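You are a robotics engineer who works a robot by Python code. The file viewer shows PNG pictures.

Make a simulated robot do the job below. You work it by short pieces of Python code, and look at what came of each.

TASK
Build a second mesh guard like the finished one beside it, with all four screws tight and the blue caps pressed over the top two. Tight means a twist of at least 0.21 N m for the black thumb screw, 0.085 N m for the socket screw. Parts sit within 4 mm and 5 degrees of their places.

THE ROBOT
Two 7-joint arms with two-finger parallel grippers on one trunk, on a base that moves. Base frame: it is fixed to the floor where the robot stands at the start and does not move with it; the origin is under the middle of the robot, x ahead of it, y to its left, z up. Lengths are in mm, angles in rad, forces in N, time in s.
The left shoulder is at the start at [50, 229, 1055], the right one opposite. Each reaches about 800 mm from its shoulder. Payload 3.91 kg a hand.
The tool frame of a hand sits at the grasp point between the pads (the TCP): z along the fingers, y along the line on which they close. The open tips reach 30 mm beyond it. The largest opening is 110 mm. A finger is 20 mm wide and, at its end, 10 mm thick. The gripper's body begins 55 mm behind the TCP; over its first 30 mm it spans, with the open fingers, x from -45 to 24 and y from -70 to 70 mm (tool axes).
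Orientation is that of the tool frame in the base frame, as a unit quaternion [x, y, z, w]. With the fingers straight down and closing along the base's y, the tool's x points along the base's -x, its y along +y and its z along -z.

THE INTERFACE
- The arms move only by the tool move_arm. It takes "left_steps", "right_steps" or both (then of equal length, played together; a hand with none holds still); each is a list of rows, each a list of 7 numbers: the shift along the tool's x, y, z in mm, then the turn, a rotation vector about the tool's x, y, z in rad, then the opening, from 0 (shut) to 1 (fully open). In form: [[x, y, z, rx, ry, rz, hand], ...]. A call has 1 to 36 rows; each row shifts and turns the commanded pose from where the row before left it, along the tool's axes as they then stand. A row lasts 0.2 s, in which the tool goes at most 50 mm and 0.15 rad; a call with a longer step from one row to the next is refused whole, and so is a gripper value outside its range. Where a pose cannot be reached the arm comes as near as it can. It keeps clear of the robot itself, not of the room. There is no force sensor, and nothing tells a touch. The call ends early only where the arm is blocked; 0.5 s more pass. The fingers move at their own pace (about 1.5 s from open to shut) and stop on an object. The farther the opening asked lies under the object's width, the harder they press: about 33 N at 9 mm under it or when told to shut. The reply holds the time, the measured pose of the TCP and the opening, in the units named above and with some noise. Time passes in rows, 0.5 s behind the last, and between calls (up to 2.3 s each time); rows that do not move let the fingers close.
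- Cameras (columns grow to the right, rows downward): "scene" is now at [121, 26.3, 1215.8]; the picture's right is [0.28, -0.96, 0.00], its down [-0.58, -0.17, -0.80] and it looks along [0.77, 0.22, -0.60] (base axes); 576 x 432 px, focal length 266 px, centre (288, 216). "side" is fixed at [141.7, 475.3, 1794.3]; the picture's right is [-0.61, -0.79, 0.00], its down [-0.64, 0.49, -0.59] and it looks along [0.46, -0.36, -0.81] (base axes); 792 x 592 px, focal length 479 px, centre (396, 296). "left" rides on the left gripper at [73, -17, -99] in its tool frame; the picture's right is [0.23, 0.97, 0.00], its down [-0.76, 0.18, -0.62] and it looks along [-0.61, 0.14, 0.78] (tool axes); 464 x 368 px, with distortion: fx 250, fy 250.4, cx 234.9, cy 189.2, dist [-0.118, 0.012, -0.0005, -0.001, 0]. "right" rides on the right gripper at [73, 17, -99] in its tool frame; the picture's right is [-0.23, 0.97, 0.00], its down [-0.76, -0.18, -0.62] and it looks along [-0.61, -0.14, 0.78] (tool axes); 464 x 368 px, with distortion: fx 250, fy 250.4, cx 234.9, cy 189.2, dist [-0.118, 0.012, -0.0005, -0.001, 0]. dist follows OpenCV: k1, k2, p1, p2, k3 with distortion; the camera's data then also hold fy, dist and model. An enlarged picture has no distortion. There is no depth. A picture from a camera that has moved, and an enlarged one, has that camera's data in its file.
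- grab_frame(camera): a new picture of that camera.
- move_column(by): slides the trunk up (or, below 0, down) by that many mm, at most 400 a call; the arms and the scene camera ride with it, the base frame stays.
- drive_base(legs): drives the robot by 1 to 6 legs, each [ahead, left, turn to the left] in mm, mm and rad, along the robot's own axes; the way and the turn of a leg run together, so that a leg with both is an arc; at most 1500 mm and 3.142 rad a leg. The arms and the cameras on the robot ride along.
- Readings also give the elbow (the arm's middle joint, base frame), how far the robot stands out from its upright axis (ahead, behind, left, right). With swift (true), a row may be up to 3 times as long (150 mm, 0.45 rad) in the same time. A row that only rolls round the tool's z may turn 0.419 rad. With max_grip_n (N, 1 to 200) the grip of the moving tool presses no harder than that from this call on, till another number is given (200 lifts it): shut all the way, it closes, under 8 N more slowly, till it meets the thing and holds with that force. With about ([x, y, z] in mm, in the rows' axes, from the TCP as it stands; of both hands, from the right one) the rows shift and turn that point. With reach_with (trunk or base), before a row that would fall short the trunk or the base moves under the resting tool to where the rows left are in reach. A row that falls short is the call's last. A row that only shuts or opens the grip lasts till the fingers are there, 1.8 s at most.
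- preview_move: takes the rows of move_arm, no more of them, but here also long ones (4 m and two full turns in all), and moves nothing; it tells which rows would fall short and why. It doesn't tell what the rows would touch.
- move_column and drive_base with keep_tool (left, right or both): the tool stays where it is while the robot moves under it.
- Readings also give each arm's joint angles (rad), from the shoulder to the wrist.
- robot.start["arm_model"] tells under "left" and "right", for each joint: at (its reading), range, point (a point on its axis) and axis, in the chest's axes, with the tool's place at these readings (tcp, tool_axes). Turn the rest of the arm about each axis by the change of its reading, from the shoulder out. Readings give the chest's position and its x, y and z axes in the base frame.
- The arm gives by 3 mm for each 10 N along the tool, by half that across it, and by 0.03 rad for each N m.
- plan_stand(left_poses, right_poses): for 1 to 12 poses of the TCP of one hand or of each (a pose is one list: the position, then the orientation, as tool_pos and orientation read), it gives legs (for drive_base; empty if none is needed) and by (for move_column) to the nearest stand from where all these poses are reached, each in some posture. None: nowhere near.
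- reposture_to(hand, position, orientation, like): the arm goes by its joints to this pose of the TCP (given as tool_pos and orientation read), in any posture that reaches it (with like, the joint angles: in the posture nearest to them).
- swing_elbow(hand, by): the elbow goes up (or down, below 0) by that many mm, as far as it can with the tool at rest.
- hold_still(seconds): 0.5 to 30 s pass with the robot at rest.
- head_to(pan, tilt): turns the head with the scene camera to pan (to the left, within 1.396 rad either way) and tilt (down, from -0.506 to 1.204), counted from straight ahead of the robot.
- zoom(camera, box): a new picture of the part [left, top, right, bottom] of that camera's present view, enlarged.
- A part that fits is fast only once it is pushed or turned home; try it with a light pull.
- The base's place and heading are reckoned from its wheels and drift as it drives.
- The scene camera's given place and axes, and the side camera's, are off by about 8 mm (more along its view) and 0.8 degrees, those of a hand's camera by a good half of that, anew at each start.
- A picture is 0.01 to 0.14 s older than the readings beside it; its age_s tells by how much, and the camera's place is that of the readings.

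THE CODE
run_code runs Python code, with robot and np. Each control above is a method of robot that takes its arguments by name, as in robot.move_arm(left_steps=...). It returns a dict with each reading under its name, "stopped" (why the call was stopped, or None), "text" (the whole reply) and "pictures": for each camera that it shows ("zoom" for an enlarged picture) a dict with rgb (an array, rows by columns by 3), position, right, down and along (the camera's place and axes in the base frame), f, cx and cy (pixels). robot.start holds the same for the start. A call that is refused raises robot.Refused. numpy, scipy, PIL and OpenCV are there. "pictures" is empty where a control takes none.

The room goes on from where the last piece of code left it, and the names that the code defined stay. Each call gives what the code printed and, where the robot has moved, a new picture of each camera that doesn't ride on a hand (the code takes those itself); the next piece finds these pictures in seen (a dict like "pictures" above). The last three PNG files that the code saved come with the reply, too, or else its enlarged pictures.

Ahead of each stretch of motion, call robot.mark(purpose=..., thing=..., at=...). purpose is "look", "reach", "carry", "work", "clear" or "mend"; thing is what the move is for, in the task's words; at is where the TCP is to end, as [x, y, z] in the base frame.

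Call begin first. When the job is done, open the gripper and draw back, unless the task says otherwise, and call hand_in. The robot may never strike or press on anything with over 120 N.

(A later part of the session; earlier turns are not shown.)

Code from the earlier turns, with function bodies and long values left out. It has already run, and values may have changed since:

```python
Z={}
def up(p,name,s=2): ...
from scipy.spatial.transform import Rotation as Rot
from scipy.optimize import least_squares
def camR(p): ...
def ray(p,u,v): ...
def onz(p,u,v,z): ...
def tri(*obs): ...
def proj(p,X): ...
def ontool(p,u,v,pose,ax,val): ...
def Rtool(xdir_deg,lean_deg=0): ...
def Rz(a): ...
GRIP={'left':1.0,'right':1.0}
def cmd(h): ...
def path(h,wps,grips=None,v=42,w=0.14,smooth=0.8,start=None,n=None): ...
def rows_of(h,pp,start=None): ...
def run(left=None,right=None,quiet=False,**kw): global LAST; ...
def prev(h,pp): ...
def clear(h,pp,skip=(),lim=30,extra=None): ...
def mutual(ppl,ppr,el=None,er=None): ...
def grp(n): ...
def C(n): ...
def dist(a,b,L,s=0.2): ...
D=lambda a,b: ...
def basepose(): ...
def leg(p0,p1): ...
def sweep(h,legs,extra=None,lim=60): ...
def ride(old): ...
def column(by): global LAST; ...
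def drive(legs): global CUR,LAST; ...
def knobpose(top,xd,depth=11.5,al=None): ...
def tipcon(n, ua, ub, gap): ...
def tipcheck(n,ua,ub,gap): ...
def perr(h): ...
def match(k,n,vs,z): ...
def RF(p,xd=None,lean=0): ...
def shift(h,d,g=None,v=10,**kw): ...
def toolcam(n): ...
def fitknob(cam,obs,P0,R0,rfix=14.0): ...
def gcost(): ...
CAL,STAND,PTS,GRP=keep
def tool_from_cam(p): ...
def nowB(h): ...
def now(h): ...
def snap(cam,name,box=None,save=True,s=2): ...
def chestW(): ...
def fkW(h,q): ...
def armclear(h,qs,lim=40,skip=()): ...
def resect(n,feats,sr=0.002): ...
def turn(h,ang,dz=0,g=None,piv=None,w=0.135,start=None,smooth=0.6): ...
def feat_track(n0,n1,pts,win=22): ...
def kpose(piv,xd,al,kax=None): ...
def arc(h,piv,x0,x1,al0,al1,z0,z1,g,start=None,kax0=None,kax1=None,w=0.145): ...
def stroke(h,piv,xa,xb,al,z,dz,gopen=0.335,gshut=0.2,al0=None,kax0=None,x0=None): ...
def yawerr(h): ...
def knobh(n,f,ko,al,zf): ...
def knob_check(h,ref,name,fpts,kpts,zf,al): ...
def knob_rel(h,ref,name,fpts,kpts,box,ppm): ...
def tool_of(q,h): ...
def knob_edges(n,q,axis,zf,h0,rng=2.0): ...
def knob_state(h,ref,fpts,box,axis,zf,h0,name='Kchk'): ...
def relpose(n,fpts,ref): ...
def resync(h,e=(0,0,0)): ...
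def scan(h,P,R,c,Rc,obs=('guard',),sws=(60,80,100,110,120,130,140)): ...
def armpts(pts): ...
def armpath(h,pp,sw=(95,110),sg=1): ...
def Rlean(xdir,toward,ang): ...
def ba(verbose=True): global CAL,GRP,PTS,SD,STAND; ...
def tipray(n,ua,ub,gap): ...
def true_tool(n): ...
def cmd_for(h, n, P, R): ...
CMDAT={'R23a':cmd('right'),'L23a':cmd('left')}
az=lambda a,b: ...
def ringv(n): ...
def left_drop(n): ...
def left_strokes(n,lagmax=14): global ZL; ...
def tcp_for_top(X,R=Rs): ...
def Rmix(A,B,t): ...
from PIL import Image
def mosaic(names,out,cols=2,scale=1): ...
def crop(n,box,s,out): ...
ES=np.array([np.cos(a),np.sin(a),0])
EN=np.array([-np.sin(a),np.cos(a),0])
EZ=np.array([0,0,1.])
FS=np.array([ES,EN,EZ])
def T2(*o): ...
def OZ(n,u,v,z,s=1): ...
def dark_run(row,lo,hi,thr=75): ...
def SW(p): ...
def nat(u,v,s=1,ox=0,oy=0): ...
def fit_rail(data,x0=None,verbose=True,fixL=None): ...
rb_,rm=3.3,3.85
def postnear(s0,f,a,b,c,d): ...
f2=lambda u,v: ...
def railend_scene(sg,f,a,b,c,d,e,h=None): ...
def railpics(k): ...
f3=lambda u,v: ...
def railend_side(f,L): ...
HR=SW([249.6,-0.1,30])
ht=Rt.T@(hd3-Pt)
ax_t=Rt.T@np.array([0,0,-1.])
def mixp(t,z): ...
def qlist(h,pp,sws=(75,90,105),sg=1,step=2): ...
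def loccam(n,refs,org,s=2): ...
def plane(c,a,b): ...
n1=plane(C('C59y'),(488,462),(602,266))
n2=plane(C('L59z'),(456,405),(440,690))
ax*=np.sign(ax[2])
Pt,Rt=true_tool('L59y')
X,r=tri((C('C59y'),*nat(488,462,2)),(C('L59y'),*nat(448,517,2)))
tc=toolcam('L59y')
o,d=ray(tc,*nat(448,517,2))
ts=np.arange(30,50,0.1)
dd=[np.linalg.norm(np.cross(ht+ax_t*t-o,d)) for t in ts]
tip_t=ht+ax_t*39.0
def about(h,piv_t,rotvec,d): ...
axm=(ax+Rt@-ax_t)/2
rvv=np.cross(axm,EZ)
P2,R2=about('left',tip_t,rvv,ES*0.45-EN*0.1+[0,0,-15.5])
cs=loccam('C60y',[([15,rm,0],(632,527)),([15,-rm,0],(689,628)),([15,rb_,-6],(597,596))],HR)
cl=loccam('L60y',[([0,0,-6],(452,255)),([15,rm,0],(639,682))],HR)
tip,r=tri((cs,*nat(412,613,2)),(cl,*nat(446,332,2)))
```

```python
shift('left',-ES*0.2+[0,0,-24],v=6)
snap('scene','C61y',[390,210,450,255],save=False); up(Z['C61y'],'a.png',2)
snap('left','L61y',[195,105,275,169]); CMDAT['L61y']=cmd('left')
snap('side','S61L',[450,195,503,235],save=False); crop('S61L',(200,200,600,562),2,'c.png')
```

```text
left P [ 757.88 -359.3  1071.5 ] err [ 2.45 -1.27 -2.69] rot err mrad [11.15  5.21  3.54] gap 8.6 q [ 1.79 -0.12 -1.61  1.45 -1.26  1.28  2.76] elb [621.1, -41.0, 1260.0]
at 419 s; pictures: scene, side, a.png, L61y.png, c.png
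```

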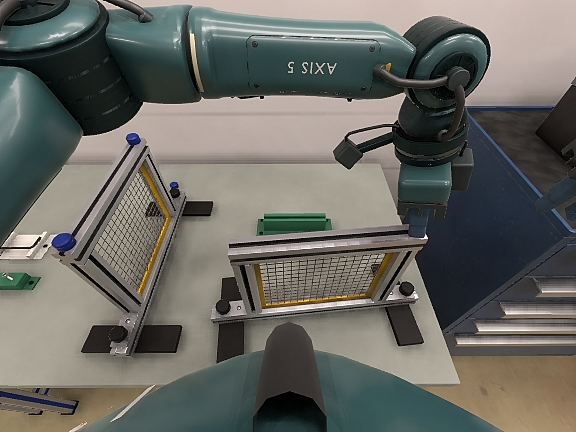

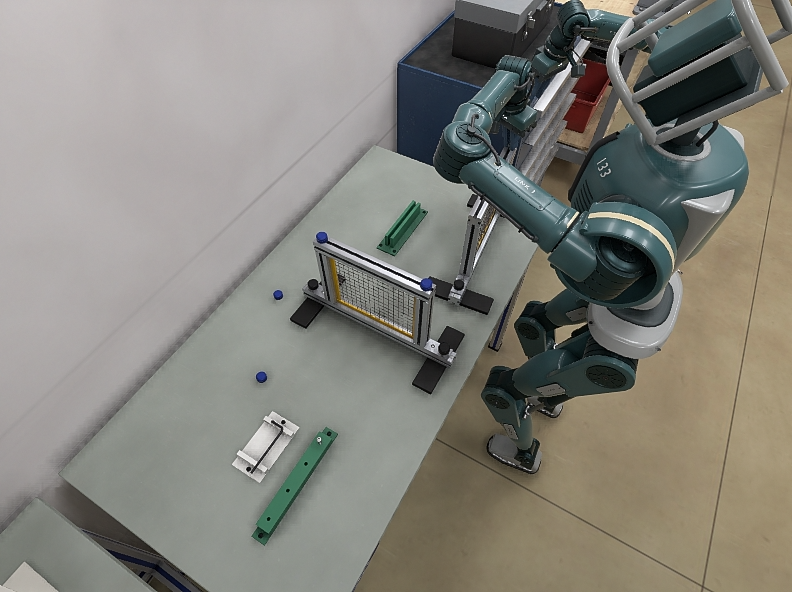

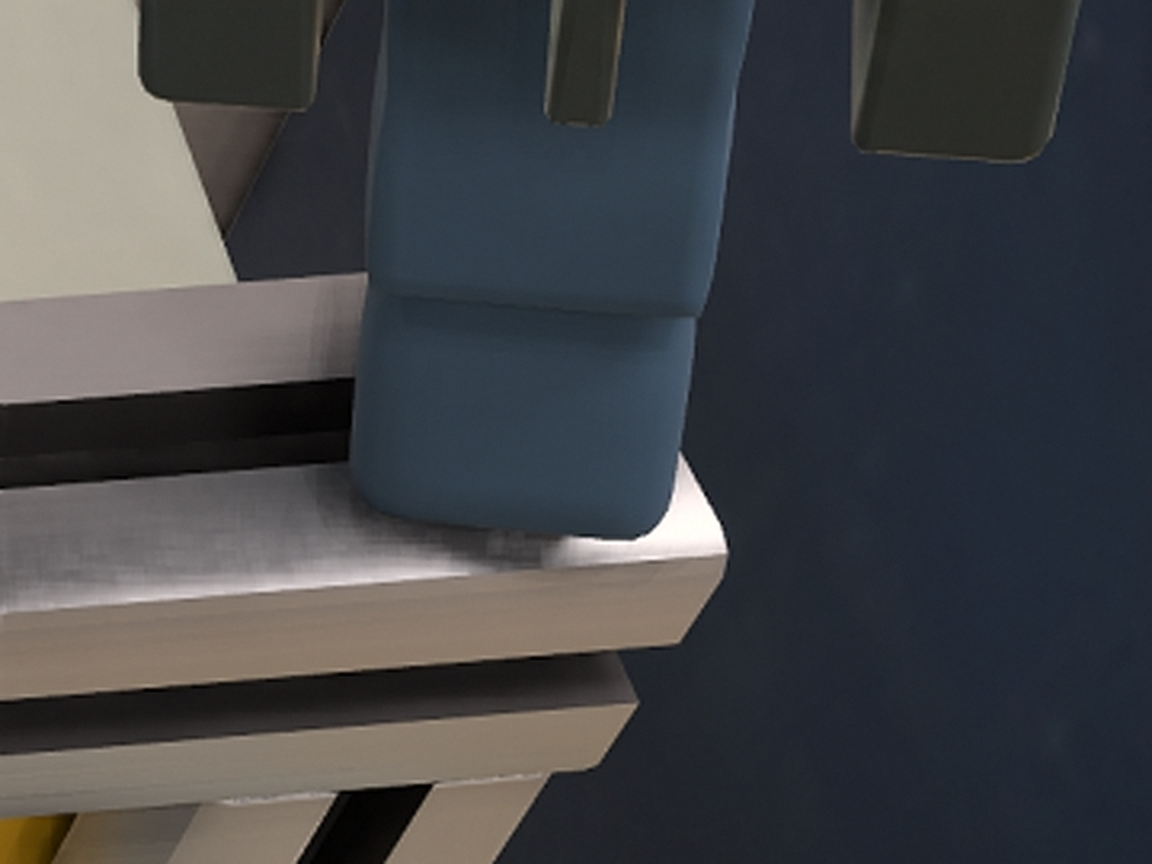

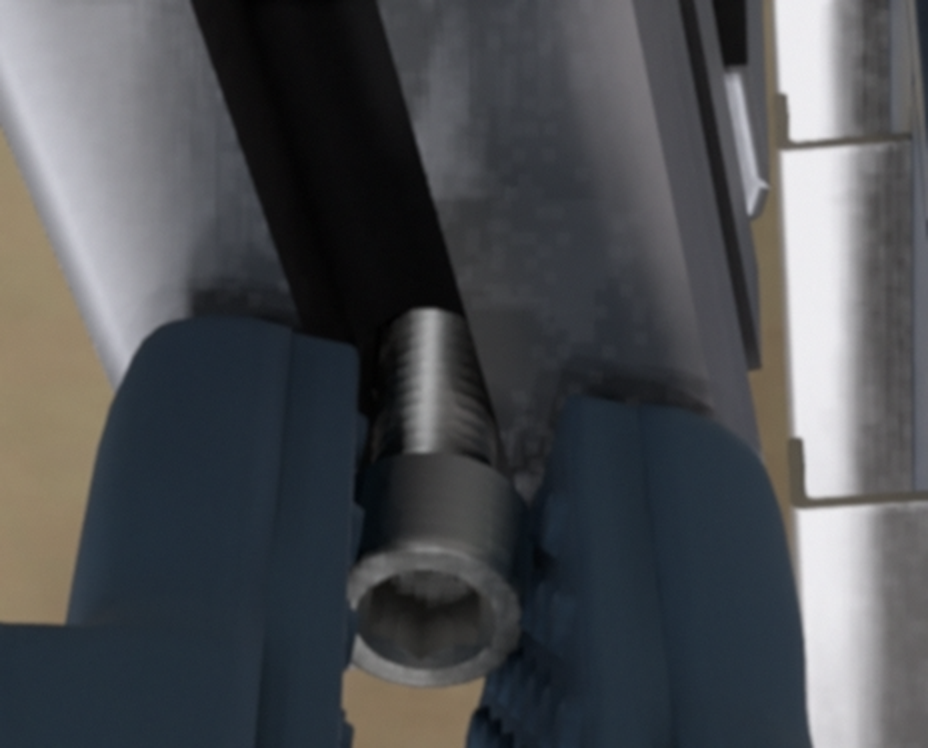

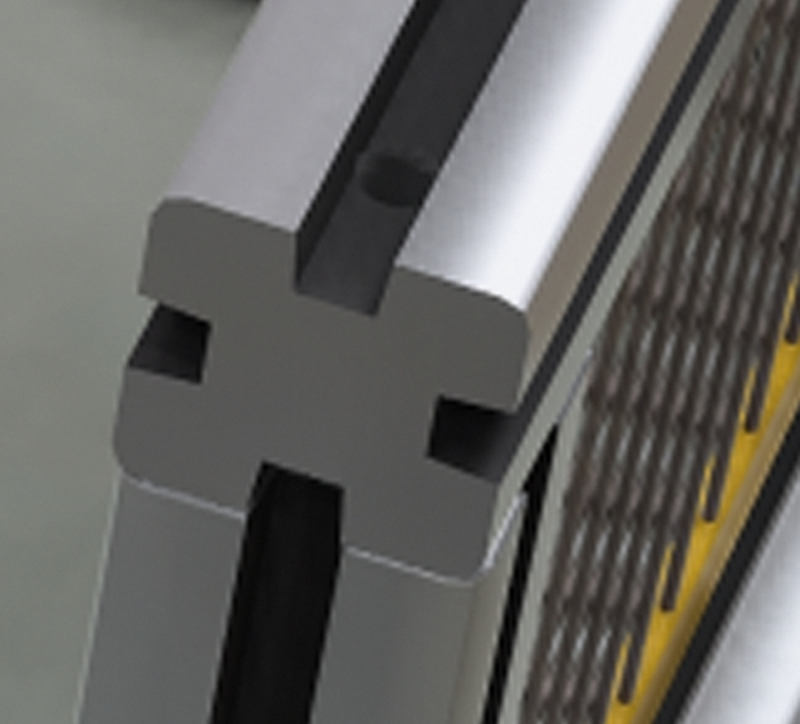

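```python
P,R=cmd('left')
robot.mark(purpose='clear',thing='socket screw (first)',at=[float(x) for x in P+[0,0,60]])
run(left=[(P,R,0.22)])
snap('scene','C62y',[390,210,450,255],save=False); up(Z['C62y'],'a.png',2)
snap('left','L62y',[195,105,275,169]); CMDAT['L62y']=cmd('left')
```

```text
left P [ 757.18 -359.54 1071.48] err [ 1.76 -1.51 -2.71] rot err mrad [4.55 3.02 1.82] gap 24.6 q [ 1.79 -0.12 -1.61  1.45 -1.26  1.27  2.76] elb [618.5, -39.8, 1261.3]
at 420 s; pictures: scene, side, a.png, L62y.png
```

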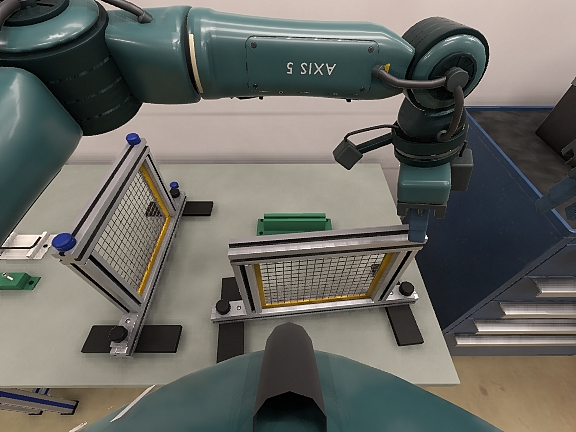

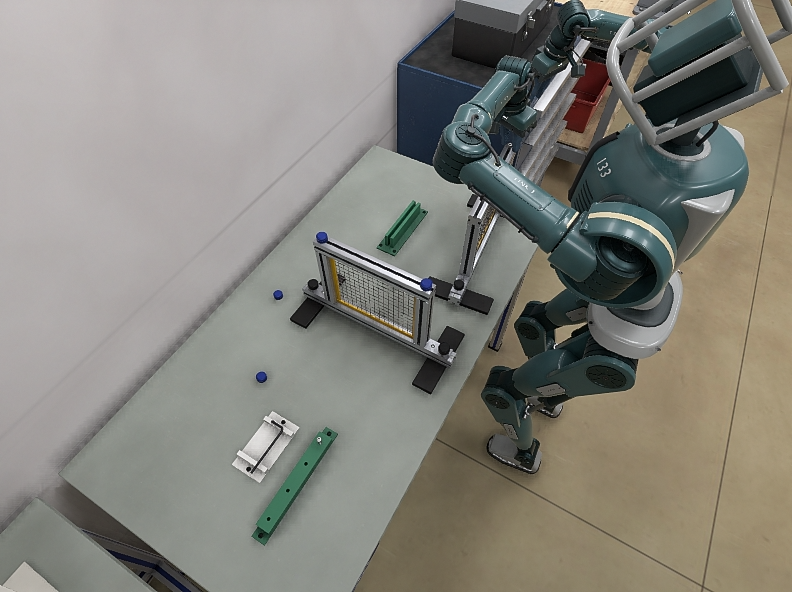

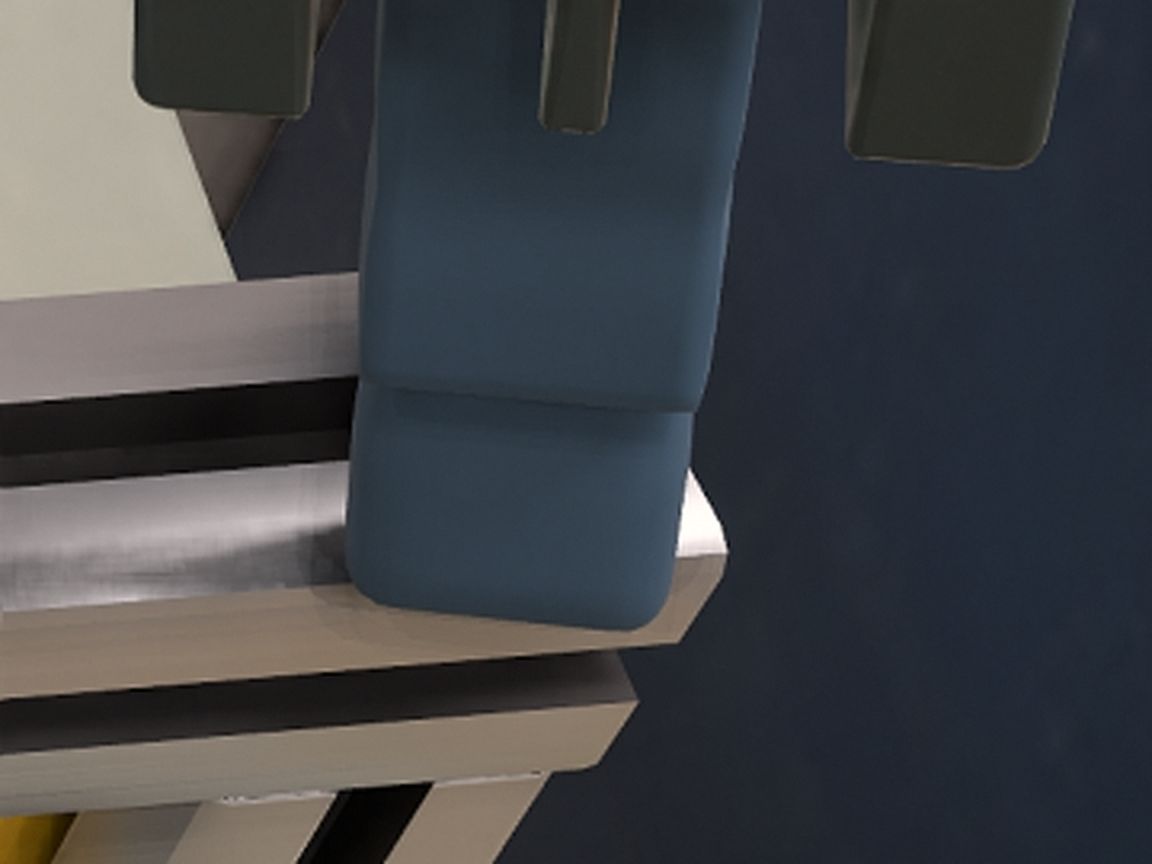

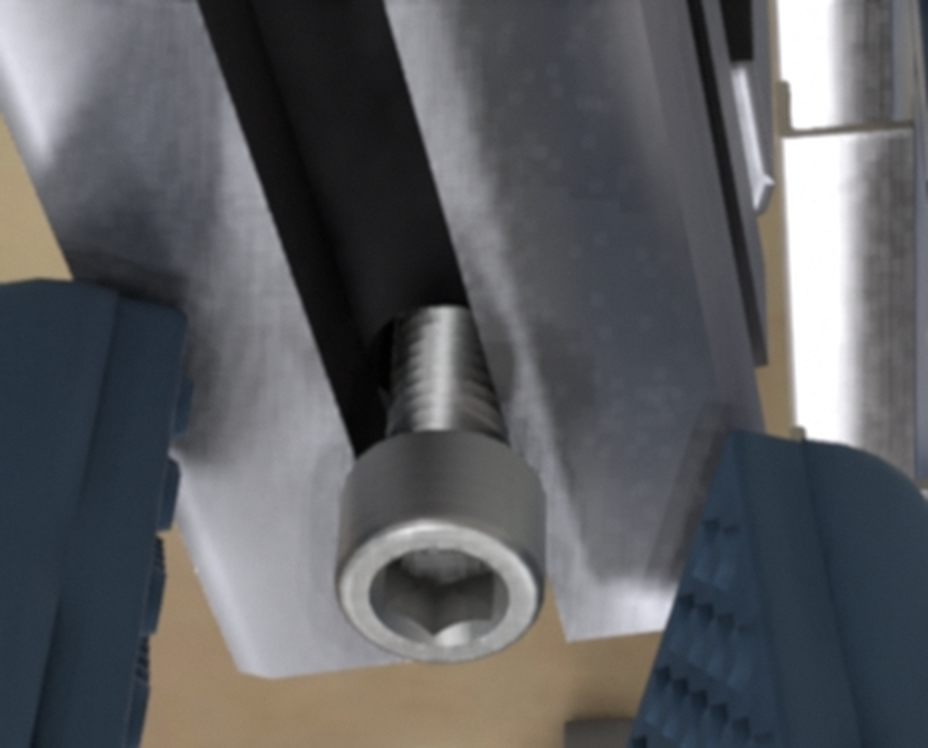

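```python
PL,RL=cmd('left'); PR,RR=cmd('right')
s1=np.array([500.85,392.9,825.3]); RS1=Rtool(192,0)
G1=s1+[0,0,22.5]; pre1=G1+[0,0,26]-np.array([2,0.3,1.5])
W1=PL+[0,0,45]
def mixp(t,z):
    X=W1+(pre1-W1)*t; X[2]=z; return X
wps=[(W1,RL),(mixp(0.3,1125),Rtool(103,13)),(mixp(0.62,1130),Rtool(138,10)),(mixp(0.88,1030),Rtool(178,4)),(mixp(0.985,915),RS1),(pre1,RS1)]
ppL=path('left',wps,0.22,v=44)
print(len(ppL)); clear('left',ppL,skip=('sholder','table'),lim=45); armpath('left',ppL,sw=(85,100,115)); qlist('left',ppL,(90,105),step=3); prev('left',ppL)
RHR=Rtool(238,0); preHR=HR+[0,0,52]-np.array([-1,1.3,1.0])
mid=PR+(preHR-PR)*0.75; mid[2]=1108
ppR=path('right',[(mid,Rmix(RR,RHR,0.8)),(preHR,RHR)],0.22,v=28,w=0.1)
ppR=[(PR,RR,GRIP['right'])]*(len(ppL)-len(ppR)-3)+ppR
print(len(ppR)); clear('right',ppR,lim=45); mutual(ppL,ppR); prev('right',ppR); qlist('right',ppR[-1:],(90,105))
```

```text
26
clear {('fing', 'panel'): (31.3, 0), ('fing', 'toprail'): (5.3, 0), ('fing', 'postR'): (35.3, 0), ('fing', 'guard'): (33.7, 14)}
arm clear {}
0 [ 755. -358. 1076.] 90 [ 1.7 -0.1 -1.5  1.5 -1.4  1.4  2.8] | 105 [ 1.8 -0.1 -1.6  1.5 -1.2  1.2  2.7]
3 [ 740. -313. 1119.] 90 [ 1.7  0.  -1.4  1.6 -1.3  1.5  2.8] | 105 [ 1.9  0.  -1.6  1.6 -1.1  1.3  2.8]
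6 [ 699. -193. 1123.] 90 [ 1.8  0.4 -1.4  1.9 -1.3  1.5  2.9] | 105 [ 2.   0.4 -1.7  1.9 -1.1  1.3  2.8]
9 [ 657.  -71. 1126.] 90 [ 1.8  0.8 -1.5  2.1 -1.2  1.5  2.8] | 105 [ 2.2  0.8 -1.9  2.1 -1.1  1.3  2.7] | 105 [-1.   2.3  1.3  2.1 -1.1  1.3  2.7]
12 [ 616.   50. 1129.] 90 [ 2.1  1.2 -1.7  2.1 -1.2  1.6  2.8] | 90 [-1.1  2.   1.4  2.1 -1.2  1.6  2.8] | 105 [ 2.5  1.1 -2.3  2.1 -1.1  1.4  2.7] | 105 [-0.6  2.1  0.8  2.1 -1.1  1.4  2.7]
15 [ 577.  165. 1100.] 90 [ 2.4  1.4 -2.2  1.9 -1.3  1.6  2.8] | 90 [-0.7  1.8  0.9  1.9 -1.3  1.6  2.8] | 105 [-0.2  1.9  0.3  1.9 -1.1  1.4  2.7]
18 [ 540.  273. 1044.] 90 [ 2.5  1.5 -2.4  1.7 -1.5  1.5  2.8] | 90 [-0.7  1.6  0.7  1.7 -1.5  1.5  2.8] | 105 [-0.2  1.8  0.1  1.7 -1.3  1.4  2.8]
21 [512. 355. 953.] 90 [ 0.9  1.4 -0.9  1.4 -1.6  1.5  2.8] | 105 [ 2.1  1.4 -2.4  1.4 -1.4  1.3  2.8] | 105 [-1.   1.7  0.7  1.4 -1.4  1.3  2.8]
24 [499. 392. 874.] 90 [ 0.7  1.3 -0.9  1.1 -1.7  1.4  2.7] | 105 [ 1.2  1.3 -1.6  1.1 -1.5  1.2  2.7]
25 [499. 393. 872.] 90 [ 0.7  1.3 -0.9  1.1 -1.7  1.4  2.7] | 105 [ 1.2  1.3 -1.6  1.1 -1.5  1.2  2.7]
every row is in reach
23
clear {('fing', 'toprail'): (21.0, 22)}
hands apart 115.2 0
right hand would fall short: row 20, 21, 22 (row 20: the arm would meet the other arm; short by 14.0 mm and 0.052 rad; the last pose is in reach with the trunk moved by -200.0 mm; with reach_with the robot looks for a place from which the rows are in reach)
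0 [ 759. -365. 1090.] 90 [ 1.8  0.9 -1.5  2.2 -1.3  1.7 -2.5] | 105 [ 2.1  0.9 -1.9  2.2 -1.2  1.5 -2.6] | 105 [-1.   2.3  1.2  2.2 -1.2  1.5 -2.6]
at 420 s; pictures: scene, side
```

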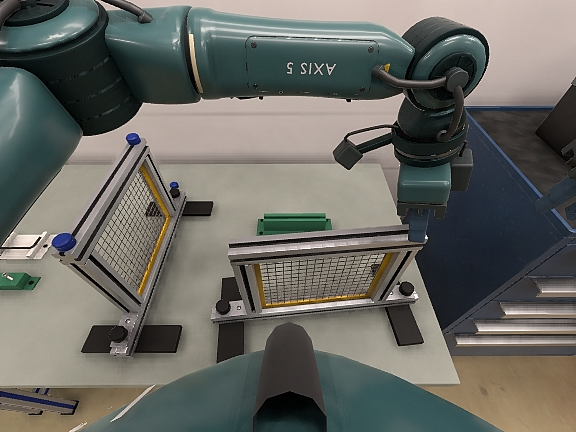

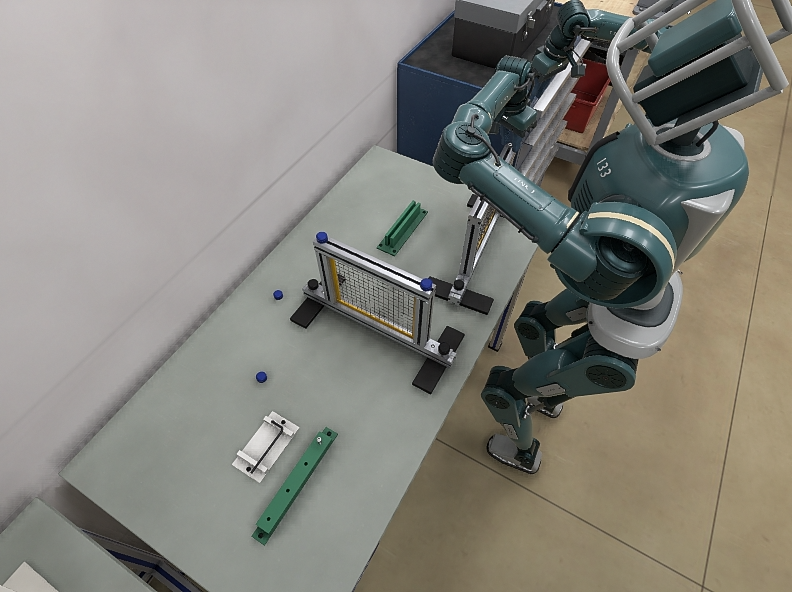

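```python
wps=[(W1,RL),(mixp(0.3,1128),Rtool(102,13)),(mixp(0.66,1138),Rtool(141,10)),(mixp(0.89,1035),Rtool(178,4)),(mixp(0.985,915),RS1),(pre1,RS1)]
ppL=path('left',wps,0.22,v=44)
ppR=path('right',[(mid,Rmix(RR,RHR,0.8)),(preHR,RHR)],0.22,v=28,w=0.1)
ppR=[(PR,RR,GRIP['right'])]*(len(ppL)-len(ppR)-3)+ppR; ppR+= [ppR[-1]]*3
clear('left',ppL,skip=('sholder','table'),lim=50)
def prev2(l,r): 
    t=robot.preview_move(left_steps=rows_of('left',l)[0],right_steps=rows_of('right',r)[0])['text']; print(t); return t
t=prev2(ppL,ppR)
if t.startswith('every row'):
    robot.mark(purpose='reach',thing='socket screw (second) with the left hand, first screw with the right',at=[float(x) for x in G1])
    run(left=ppL,right=ppR)
    p=snap('left','L63',save=False); CMDAT['L63']=cmd('left')
    u=proj(C('L63'),s1)[0]; snap('left','L63z',[u[0]-60,u[1]-48,u[0]+60,u[1]+48])
    p=snap('right','R63',save=False); CMDAT['R63']=cmd('right')
    u=proj(C('R63'),HR+[0,0,8])[0]; snap('right','R63z',[u[0]-60,u[1]-48,u[0]+60,u[1]+48])
    snap('scene','C63y',[390,200,462,254],save=False); up(Z['C63y'],'a.png',2)
```

```text
clear {('fing', 'panel'): (31.3, 0), ('fing', 'toprail'): (5.3, 0), ('fing', 'postR'): (35.3, 0), ('fing', 'guard'): (48.7, 14)}
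every row is in reach
left P [500.02 393.29 873.1 ] err [1.17 0.69 0.8 ] rot err mrad [ 3.94  1.91 -0.59] gap 24.6 q [ 1.46  1.32 -1.93  1.09 -1.38  1.15  2.7 ] elb [295.9, 209.1, 1180.9]
right P [ 757.61 -365.35 1090.45] err [-1.44 -0.74  0.25] rot err mrad [ 0.64 -2.13 -1.77] gap 24.2 q [ 1.56  0.89 -1.25  2.18 -1.4   1.82 -2.45] elb [783.4, -653.2, 1201.0]
at 425 s; pictures: scene, side, L63z.png, R63z.png, a.png
```

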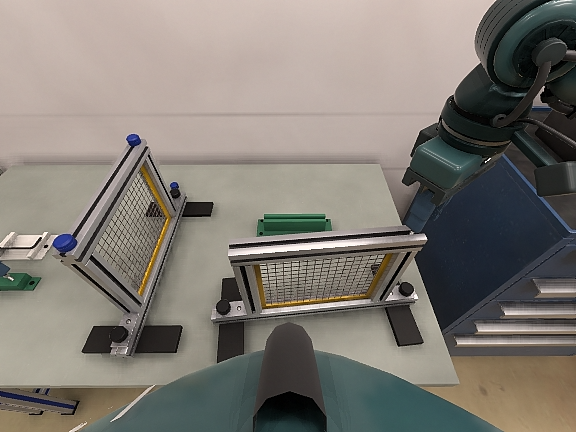

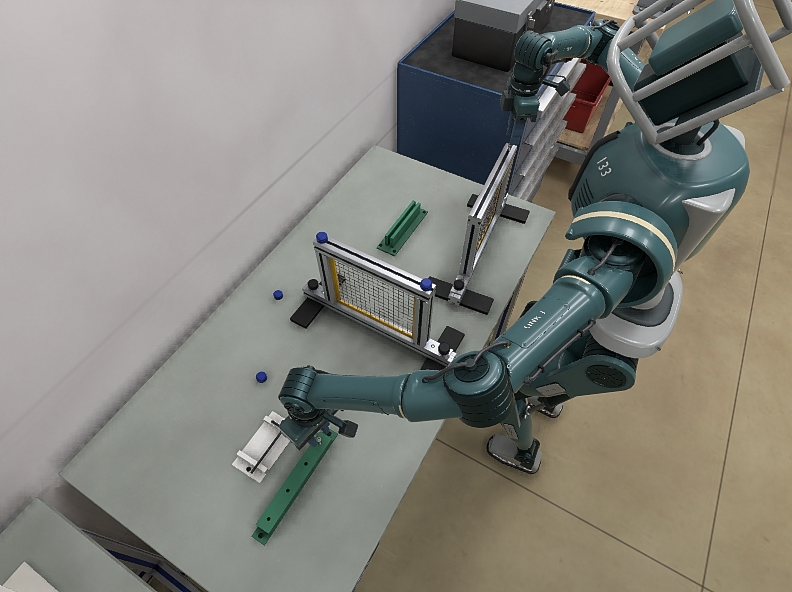

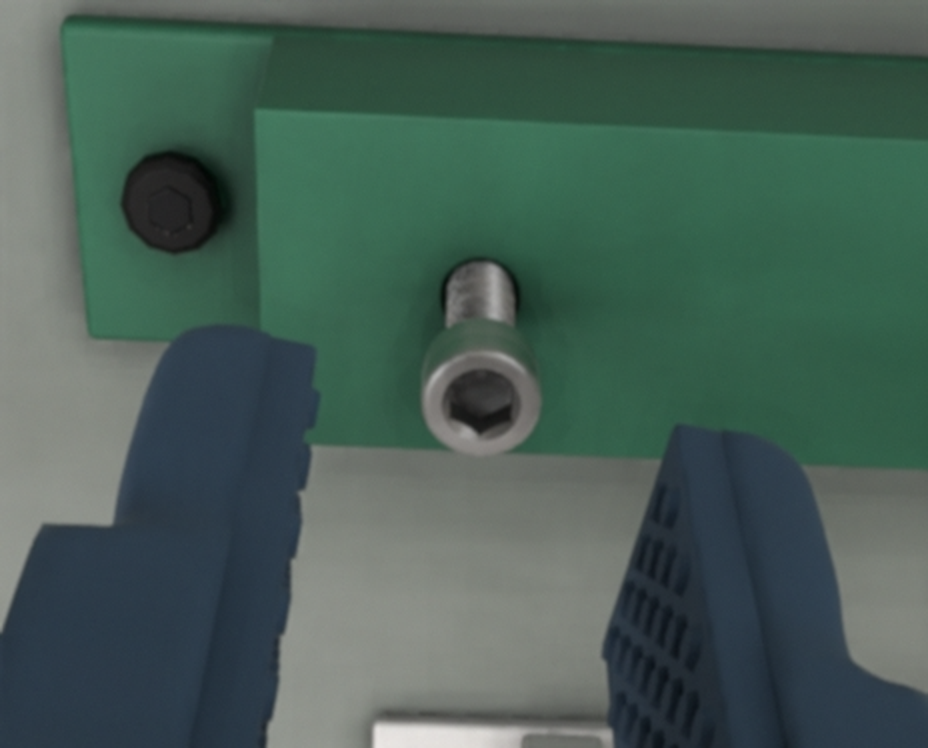

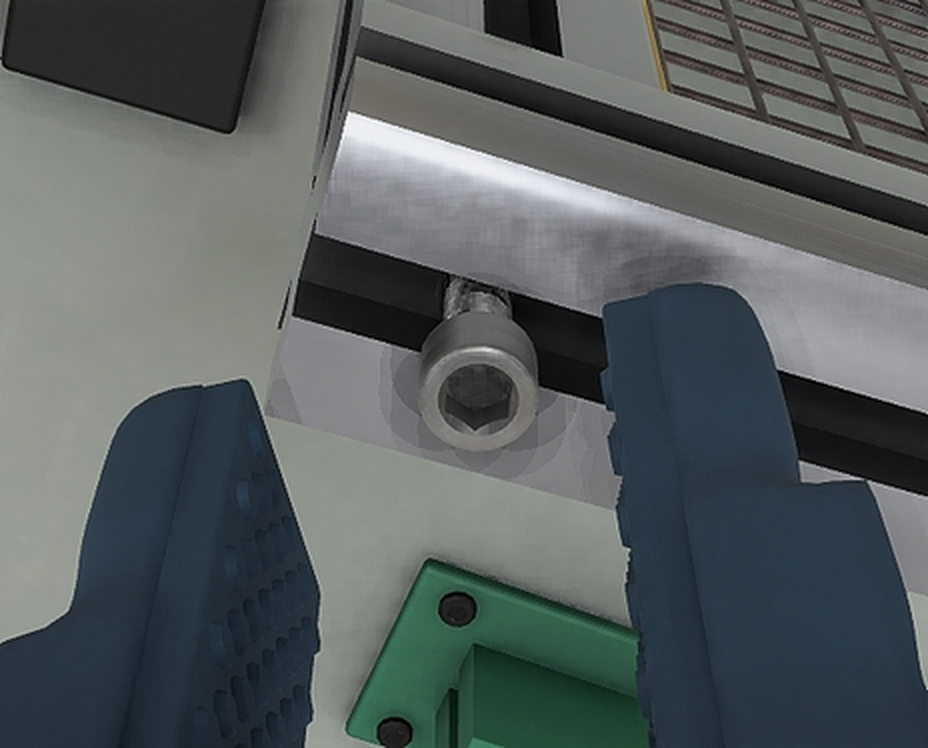

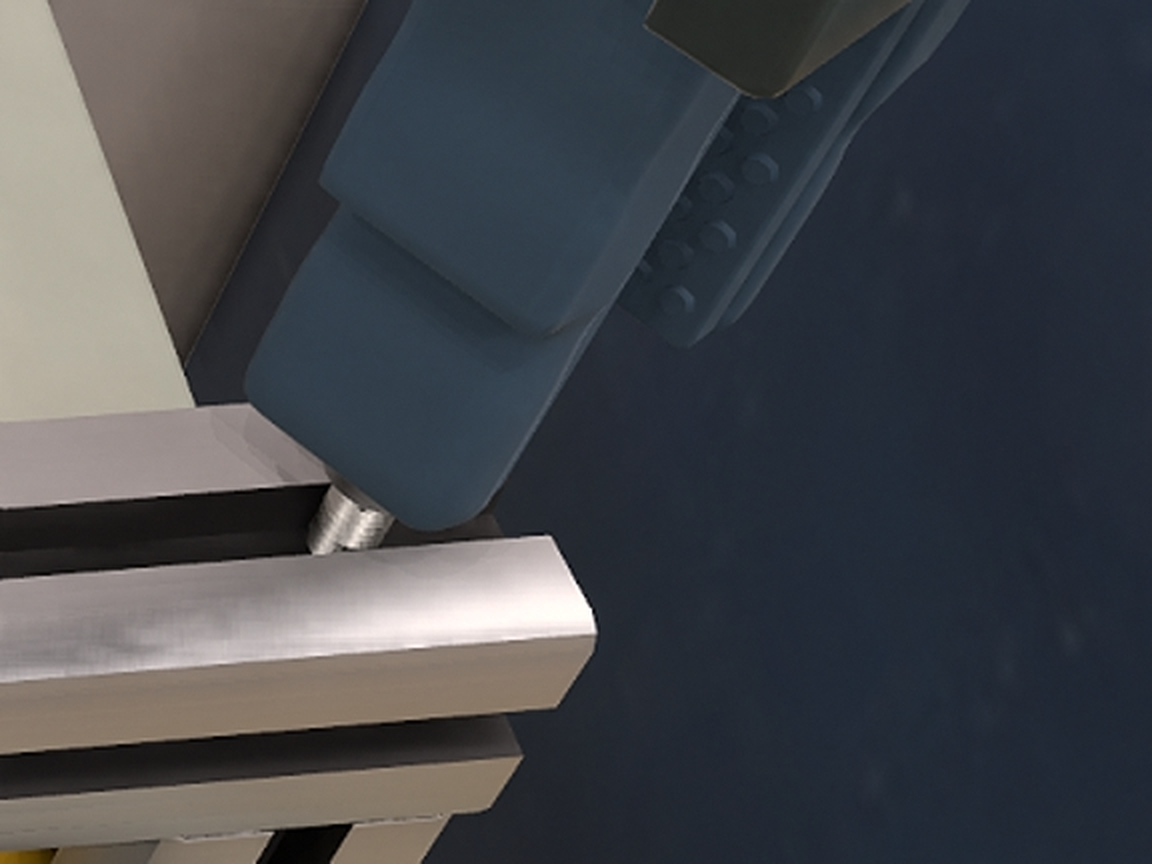

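```python
Pt,Rt=true_tool('L63z'); h1=OZ('L63z',481,403,825.3,2); print('L head',h1,Rt.T@(h1-Pt),'diam',np.linalg.norm(OZ('L63z',421,400,825.3,2)-OZ('L63z',541,405,825.3,2)),'hole',OZ('L63z',481,297,805,2))
cr=loccam('R63z',[([15,rm,0],(294,316)),([15,-rm,0],(313,233))],HR)
Pt,Rt=true_tool('R63z')
for dz in (10,11,12): 
    X=onz(cr,*nat(478,399,2),HR[2]+dz); print(dz,'head',FS@(X-HR),'diam',np.linalg.norm(onz(cr,*nat(419,405,2),HR[2]+dz)-onz(cr,*nat(537,393,2),HR[2]+dz)))
print('R head in tool',Rt.T@(OZ('R63z',478,399,HR[2]+11.3,2)-Pt))
snap('side','S63R',[492,122,536,155])
```

```text
L head [501.97 394.87 825.3 ] [-2.28  0.94 47.8 ] diam 9.89978731680507 hole [501.88 394.89 805.  ]
R63z shift mm [-1.1  -0.92] res mm 0.11
10 head [-0.72  1.57 10.  ] diam 9.659961864686155
11 head [-0.56  1.04 11.  ] diam 9.589059016264065
12 head [-0.41  0.51 12.  ] diam 9.518156167841994
R head in tool [-1.96  1.88 39.95]
at 425 s; pictures: S63R.png
```

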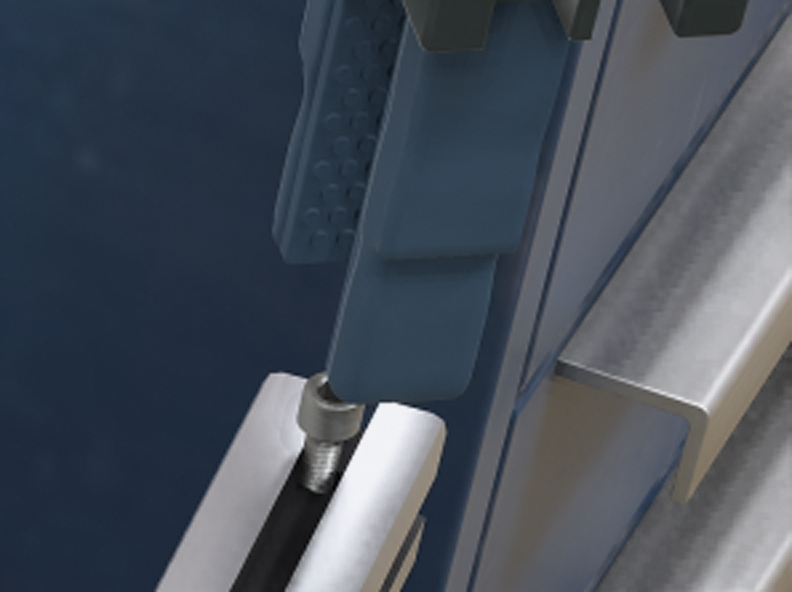

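```python
cS=loccam('S63R',[([15,-rm,0],(380,402)),([0,0,-6],(319,478))],HR,s=1)
X,r=tri((cr,*nat(478,399,2)),(cS,334,391)); print(FS@(X-HR),r)
cl=loccam('L62y',[([15,rm,0],(568,640))],HR)
X,r=tri((cr,*nat(478,399,2)),(cl,*nat(438,592,2))); print(FS@(X-HR),r)
X,r=tri((cS,334,391),(cl,*nat(438,592,2))); print(FS@(X-HR),r)
```

```text
S63R shift mm [ 0.25 -0.7 ] res mm 0.37
[-0.59  1.04 10.86] [0.06 0.06]
L62y shift mm [1.38 1.22] res mm 0.0
[-0.62  1.03 10.89] [0.08 0.08]
[-0.69  0.97 10.89] [0. 0.]
at 425 s; pictures: none, as the robot has not moved
```

```python
import types
fs=[k for k,v in globals().items() if isinstance(v,types.FunctionType)]; print(fs)
I=(np.zeros(3),np.eye(3))
tc=toolcam('R63z')
for z in(30,28,26): print('R',z,ontool(tc,*nat(247,379,2),I,2,z),ontool(tc,*nat(320,600,2),I,2,z),ontool(tc,*nat(603,305,2),I,2,z))
tc=toolcam('L63z')
for z in(30,28,26): print('L',z,ontool(tc,*nat(676,424,2),I,2,z),ontool(tc,*nat(603,650,2),I,2,z),ontool(tc,*nat(315,346,2),I,2,z))
print(CAL)
```

```text
['sv', 'zm', 'up', 'least_squares', 'nrm', 'camR', 'undist', 'ray', 'onz', 'tri', 'proj', 'uv', 'standT', 'cor', 'ba', 'samez', 'C', 'poseof', 'ontool', 'fk', 'xy', 'Rtool', 'quat', 'Rx', 'Ry', 'Rz', 'ik_all', 'chestof', 'reach', 'W3', 'gaussian_filter1d', 'toW', 'toB', 'now', 'cmd', 'rv', 'dense', 'path', 'rows_of', 'report', 'run', 'prev', 'snap', 'D', 'boxpts', 'cylpts', 'gpts', 'addbox', 'dbox', 'clear', 'ob', 'vert', 'mutual', 'grp', 'inplane', 'eqd', 'dist', 'basepose', 'leg', 'sweep', 'ride', 'column', 'drive', 'knobpose', 'tipcon', 'tipcheck', 'perr', 'match', 'RF', 'shift', 'toolcam', 'fitknob', 'gcost', 'tool_from_cam', 'nowB', 'chestW', 'fkW', 'armpts', 'armclear', 'resect', 'turn', 'f', 'feat_track', 'kpose', 'arc', 'stroke', 'yawerr', 'knobh', 'knob_check',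 'knob_rel', 'tool_of', 'map_coordinates', 'gaussian_filter', 'knob_edges', 'knob_state', 'az', 'relpose', 'resync', 'scan', 'armpath', 'Rlean', 'tipray', 'true_tool', 'cmd_for', 'left_strokes', 'ringv', 'left_drop', 'tcp_for_top', 'Rmix', 'mixp', 'mosaic', 'crop', 'T2', 'OZ', 'dark_run', 'SW', 'nat', 'fit_rail', 'postnear', 'f2', 'f3', 'railend_scene', 'railpics', 'railend_side', 'qlist', 'loccam', 'plane', 'about', 'prev2']
R 30 [  8.77 -13.17  30.  ] [-11.46 -13.34  30.  ] [ 8.71 13.5  30.  ]
R 28 [  9.75 -12.68  28.  ] [-10.16 -12.84  28.  ] [ 9.69 13.57 28.  ]
R 26 [ 10.73 -12.18  26.  ] [ -8.86 -12.34  26.  ] [10.67 13.64 26.  ]
L 30 [ 8.27 13.1  30.  ] [-12.18  13.12  30.  ] [  8.47 -13.45  30.  ]
L 28 [ 9.26 12.65 28.  ] [-10.86  12.66  28.  ] [  9.46 -13.47  28.  ]
L 26 [10.25 12.19 26.  ] [-9.53 12.2  26.  ] [ 10.45 -13.49  26.  ]
{'scene': array([ 0.45, -7.8 ,  0.36, -0.01, -0.  ,  0.01]), 'side': array([ 2.55, -5.98, -3.58, -0.01,  0.  ,  0.  ]), 'left': array([ 1.18, -0.56,  7.62, -0.01,  0.  ,  0.  ]), 'right': array([ 1.59, -0.23,  4.75,  0.  ,  0.01, -0.  ])}
at 425 s; pictures: none, as the robot has not moved
```

```python
PR,RR=cmd('right'); PL,RL=cmd('left')
dR=RR@np.array([-1.2,1.95,0])+[0,0,-18.3]; dL=RL@np.array([-1.8,1.25,0])+[0,0,-25.8]
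def roll(start,ang,g,dz=0.0,w=0.40):
    """pure roll about the tool's z; ang>0 = clockwise from above. dz is spread over the rows"""
    P,R=start; n=int(np.ceil(abs(ang)/w)); return [(P+R[:,2]*dz*(i+1)/n,R@Rz(ang*(i+1)/n),g) for i in range(n)]
pp=path('right',[(PR+dR,RR)],0.2,v=10)
for dz in (0,0.9):
    try: prev('right',pp+roll((PR+dR,RR),5.3,0.0,dz))
    except Exception as ex: print('refused',ex)
prev('right',pp+roll((PR+dR,RR),-0.45,0.0,0))
print(RR[:,2],RL[:,2])
```

```text
every row is in reach
every row is in reach
every row is in reach
[ 0.  0. -1.] [ 0.  0. -1.]
at 425 s; pictures: scene, side
```

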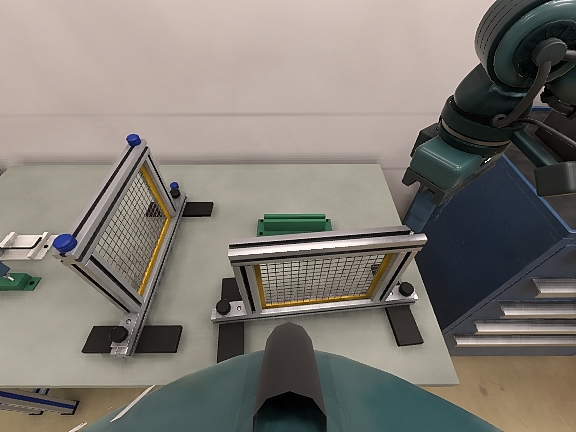

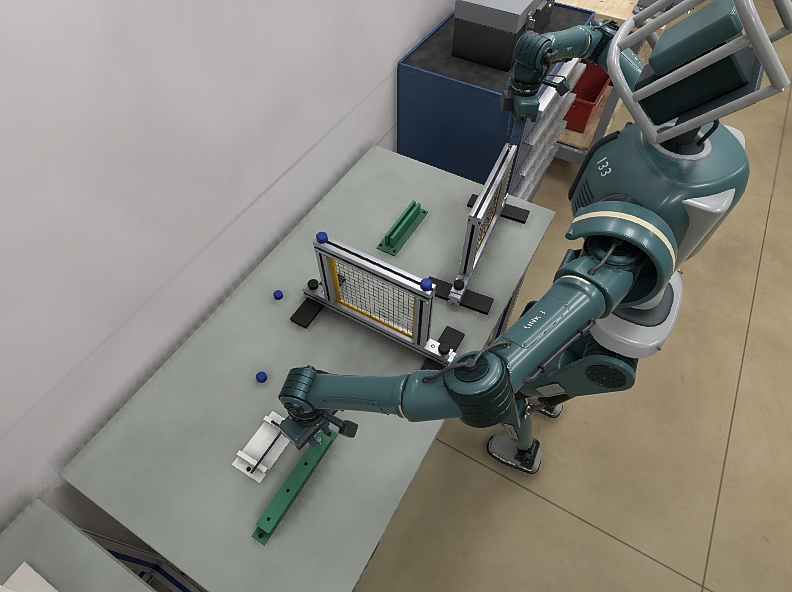

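```python
run(left=path('left',[(PL+dL,RL)],0.19,v=12),right=path('right',[(PR+dR,RR)],0.19,v=9))
BL=[185,105,285,185]; BR=[185,105,285,185]
snap('left','L64z',BL); CMDAT['L64z']=cmd('left')
snap('right','R64z',BR); CMDAT['R64z']=cmd('right')
snap('side','S64R',[492,122,536,155])
```

```text
left P [501.11 395.04 848.69] err [0.76 0.84 2.19] rot err mrad [5.48 2.69 0.95] gap 21.9 q [ 1.39  1.27 -1.93  1.03 -1.33  1.09  2.67] elb [305.8, 208.0, 1172.6]
right P [ 756.18 -362.37 1072.86] err [-1.85  0.19  0.96] rot err mrad [ 2.48 -2.47 -2.04] gap 21.3 q [ 1.54  0.89 -1.3   2.19 -1.44  1.78 -2.45] elb [783.4, -655.5, 1196.3]
at 427 s; pictures: scene, side, L64z.png, R64z.png, S64R.png
```

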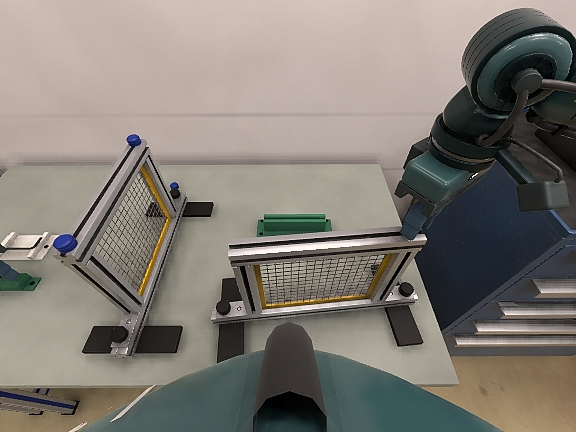

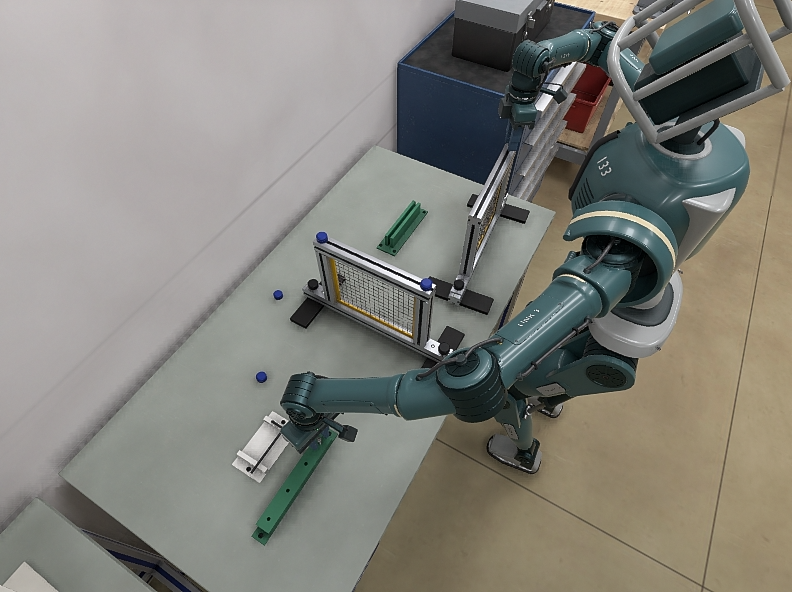

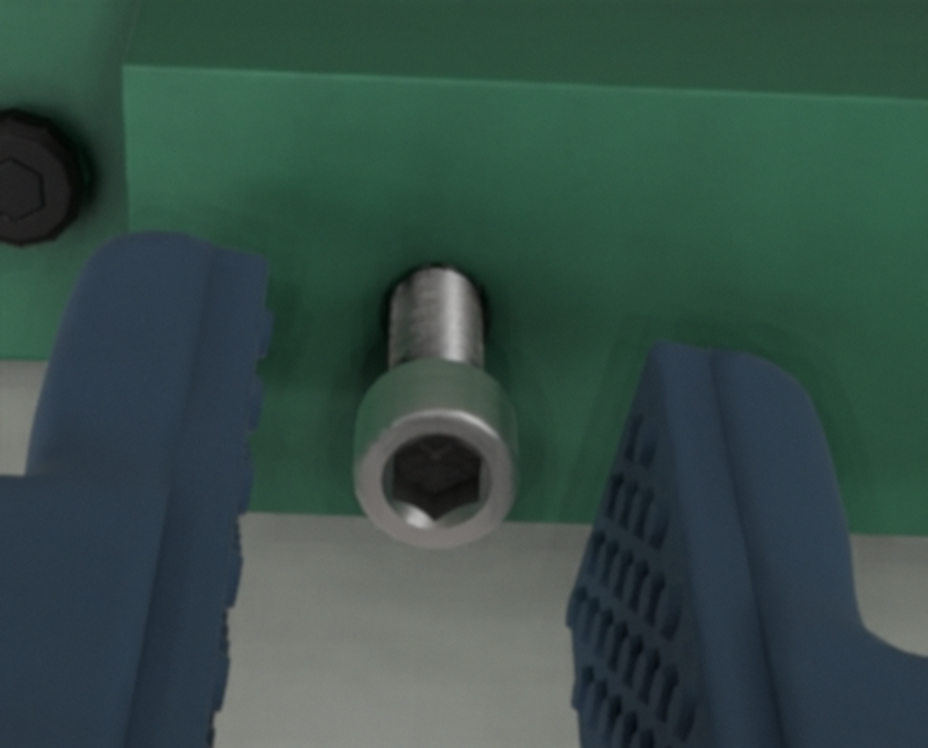

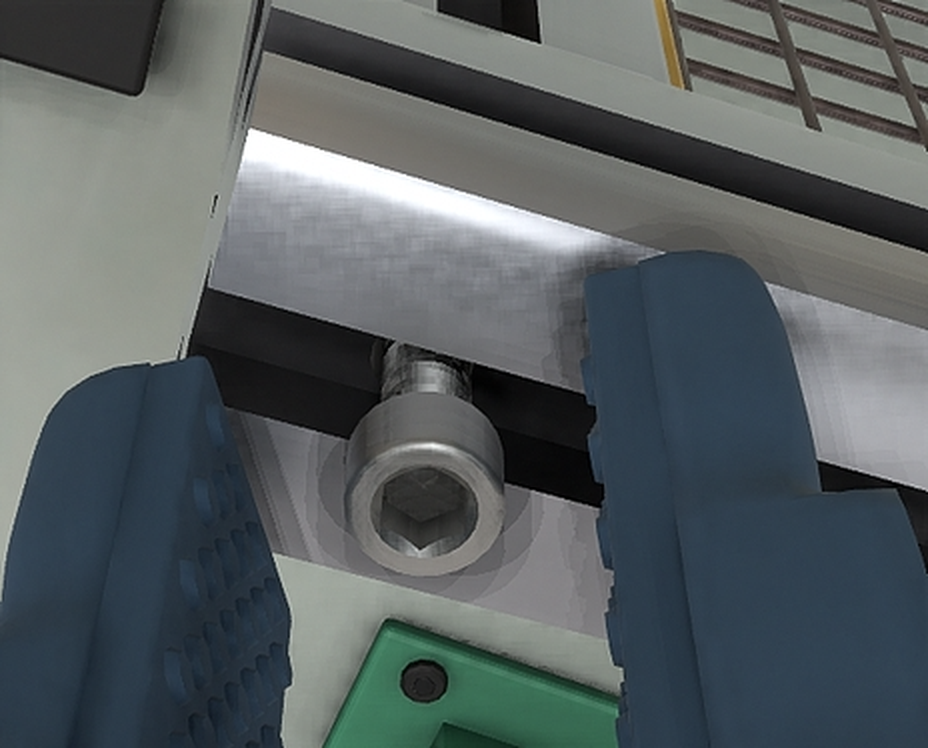

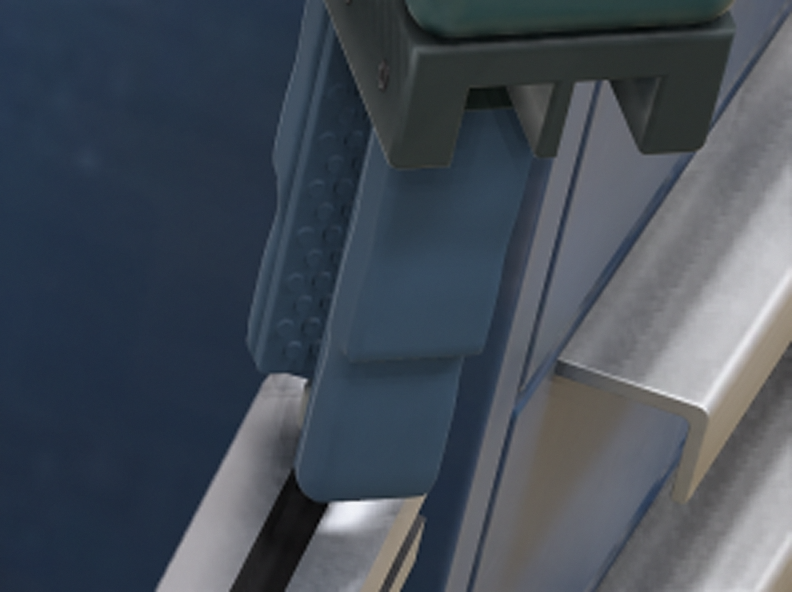

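```python
Pt,Rt=true_tool('L64z'); X=OZ('L64z',435,479,825.3,2); print('L head in tool',Rt.T@(X-Pt))
headR=HR+np.array([-0.62,1.02,10.9])@FS
Pt,Rt=true_tool('R64z'); X=OZ('R64z',425,508,headR[2],2); htR=Rt.T@(X-Pt); print('R head in tool',htR)
from PIL import ImageDraw
Ploc=headR-Rt@htR; print('local tool',FS@(Ploc-HR))
im=Image.fromarray(Z['S64R']['rgb']).crop((200,250,560,560)).resize((1080,930),Image.BICUBIC); dr=ImageDraw.Draw(im)
def drawpoly(cam,pts,col,ox=200,oy=250,s=3):
    U=proj(cam,pts); U=[((u-ox+0.5)*s-0.5,(v-oy+0.5)*s-0.5) for u,v in U]; dr.line(U,fill=col,width=1)
for y in (11.6,21.3,-11.6):
    pts=np.array([[-10,y+0.35,5],[-10,y+0.35,30],[10,y+0.35,30],[10,y+0.35,5]])@Rt.T+Ploc; drawpoly(cS,pts,(255,0,0) if y>12 else (0,255,0))
im.save('a.png')
```

```text
L head in tool [-0.06  0.07 23.39]
R head in tool [-0.47  0.08 22.76]
local tool [-0.3   0.58 33.66]
at 427 s; pictures: a.png
```

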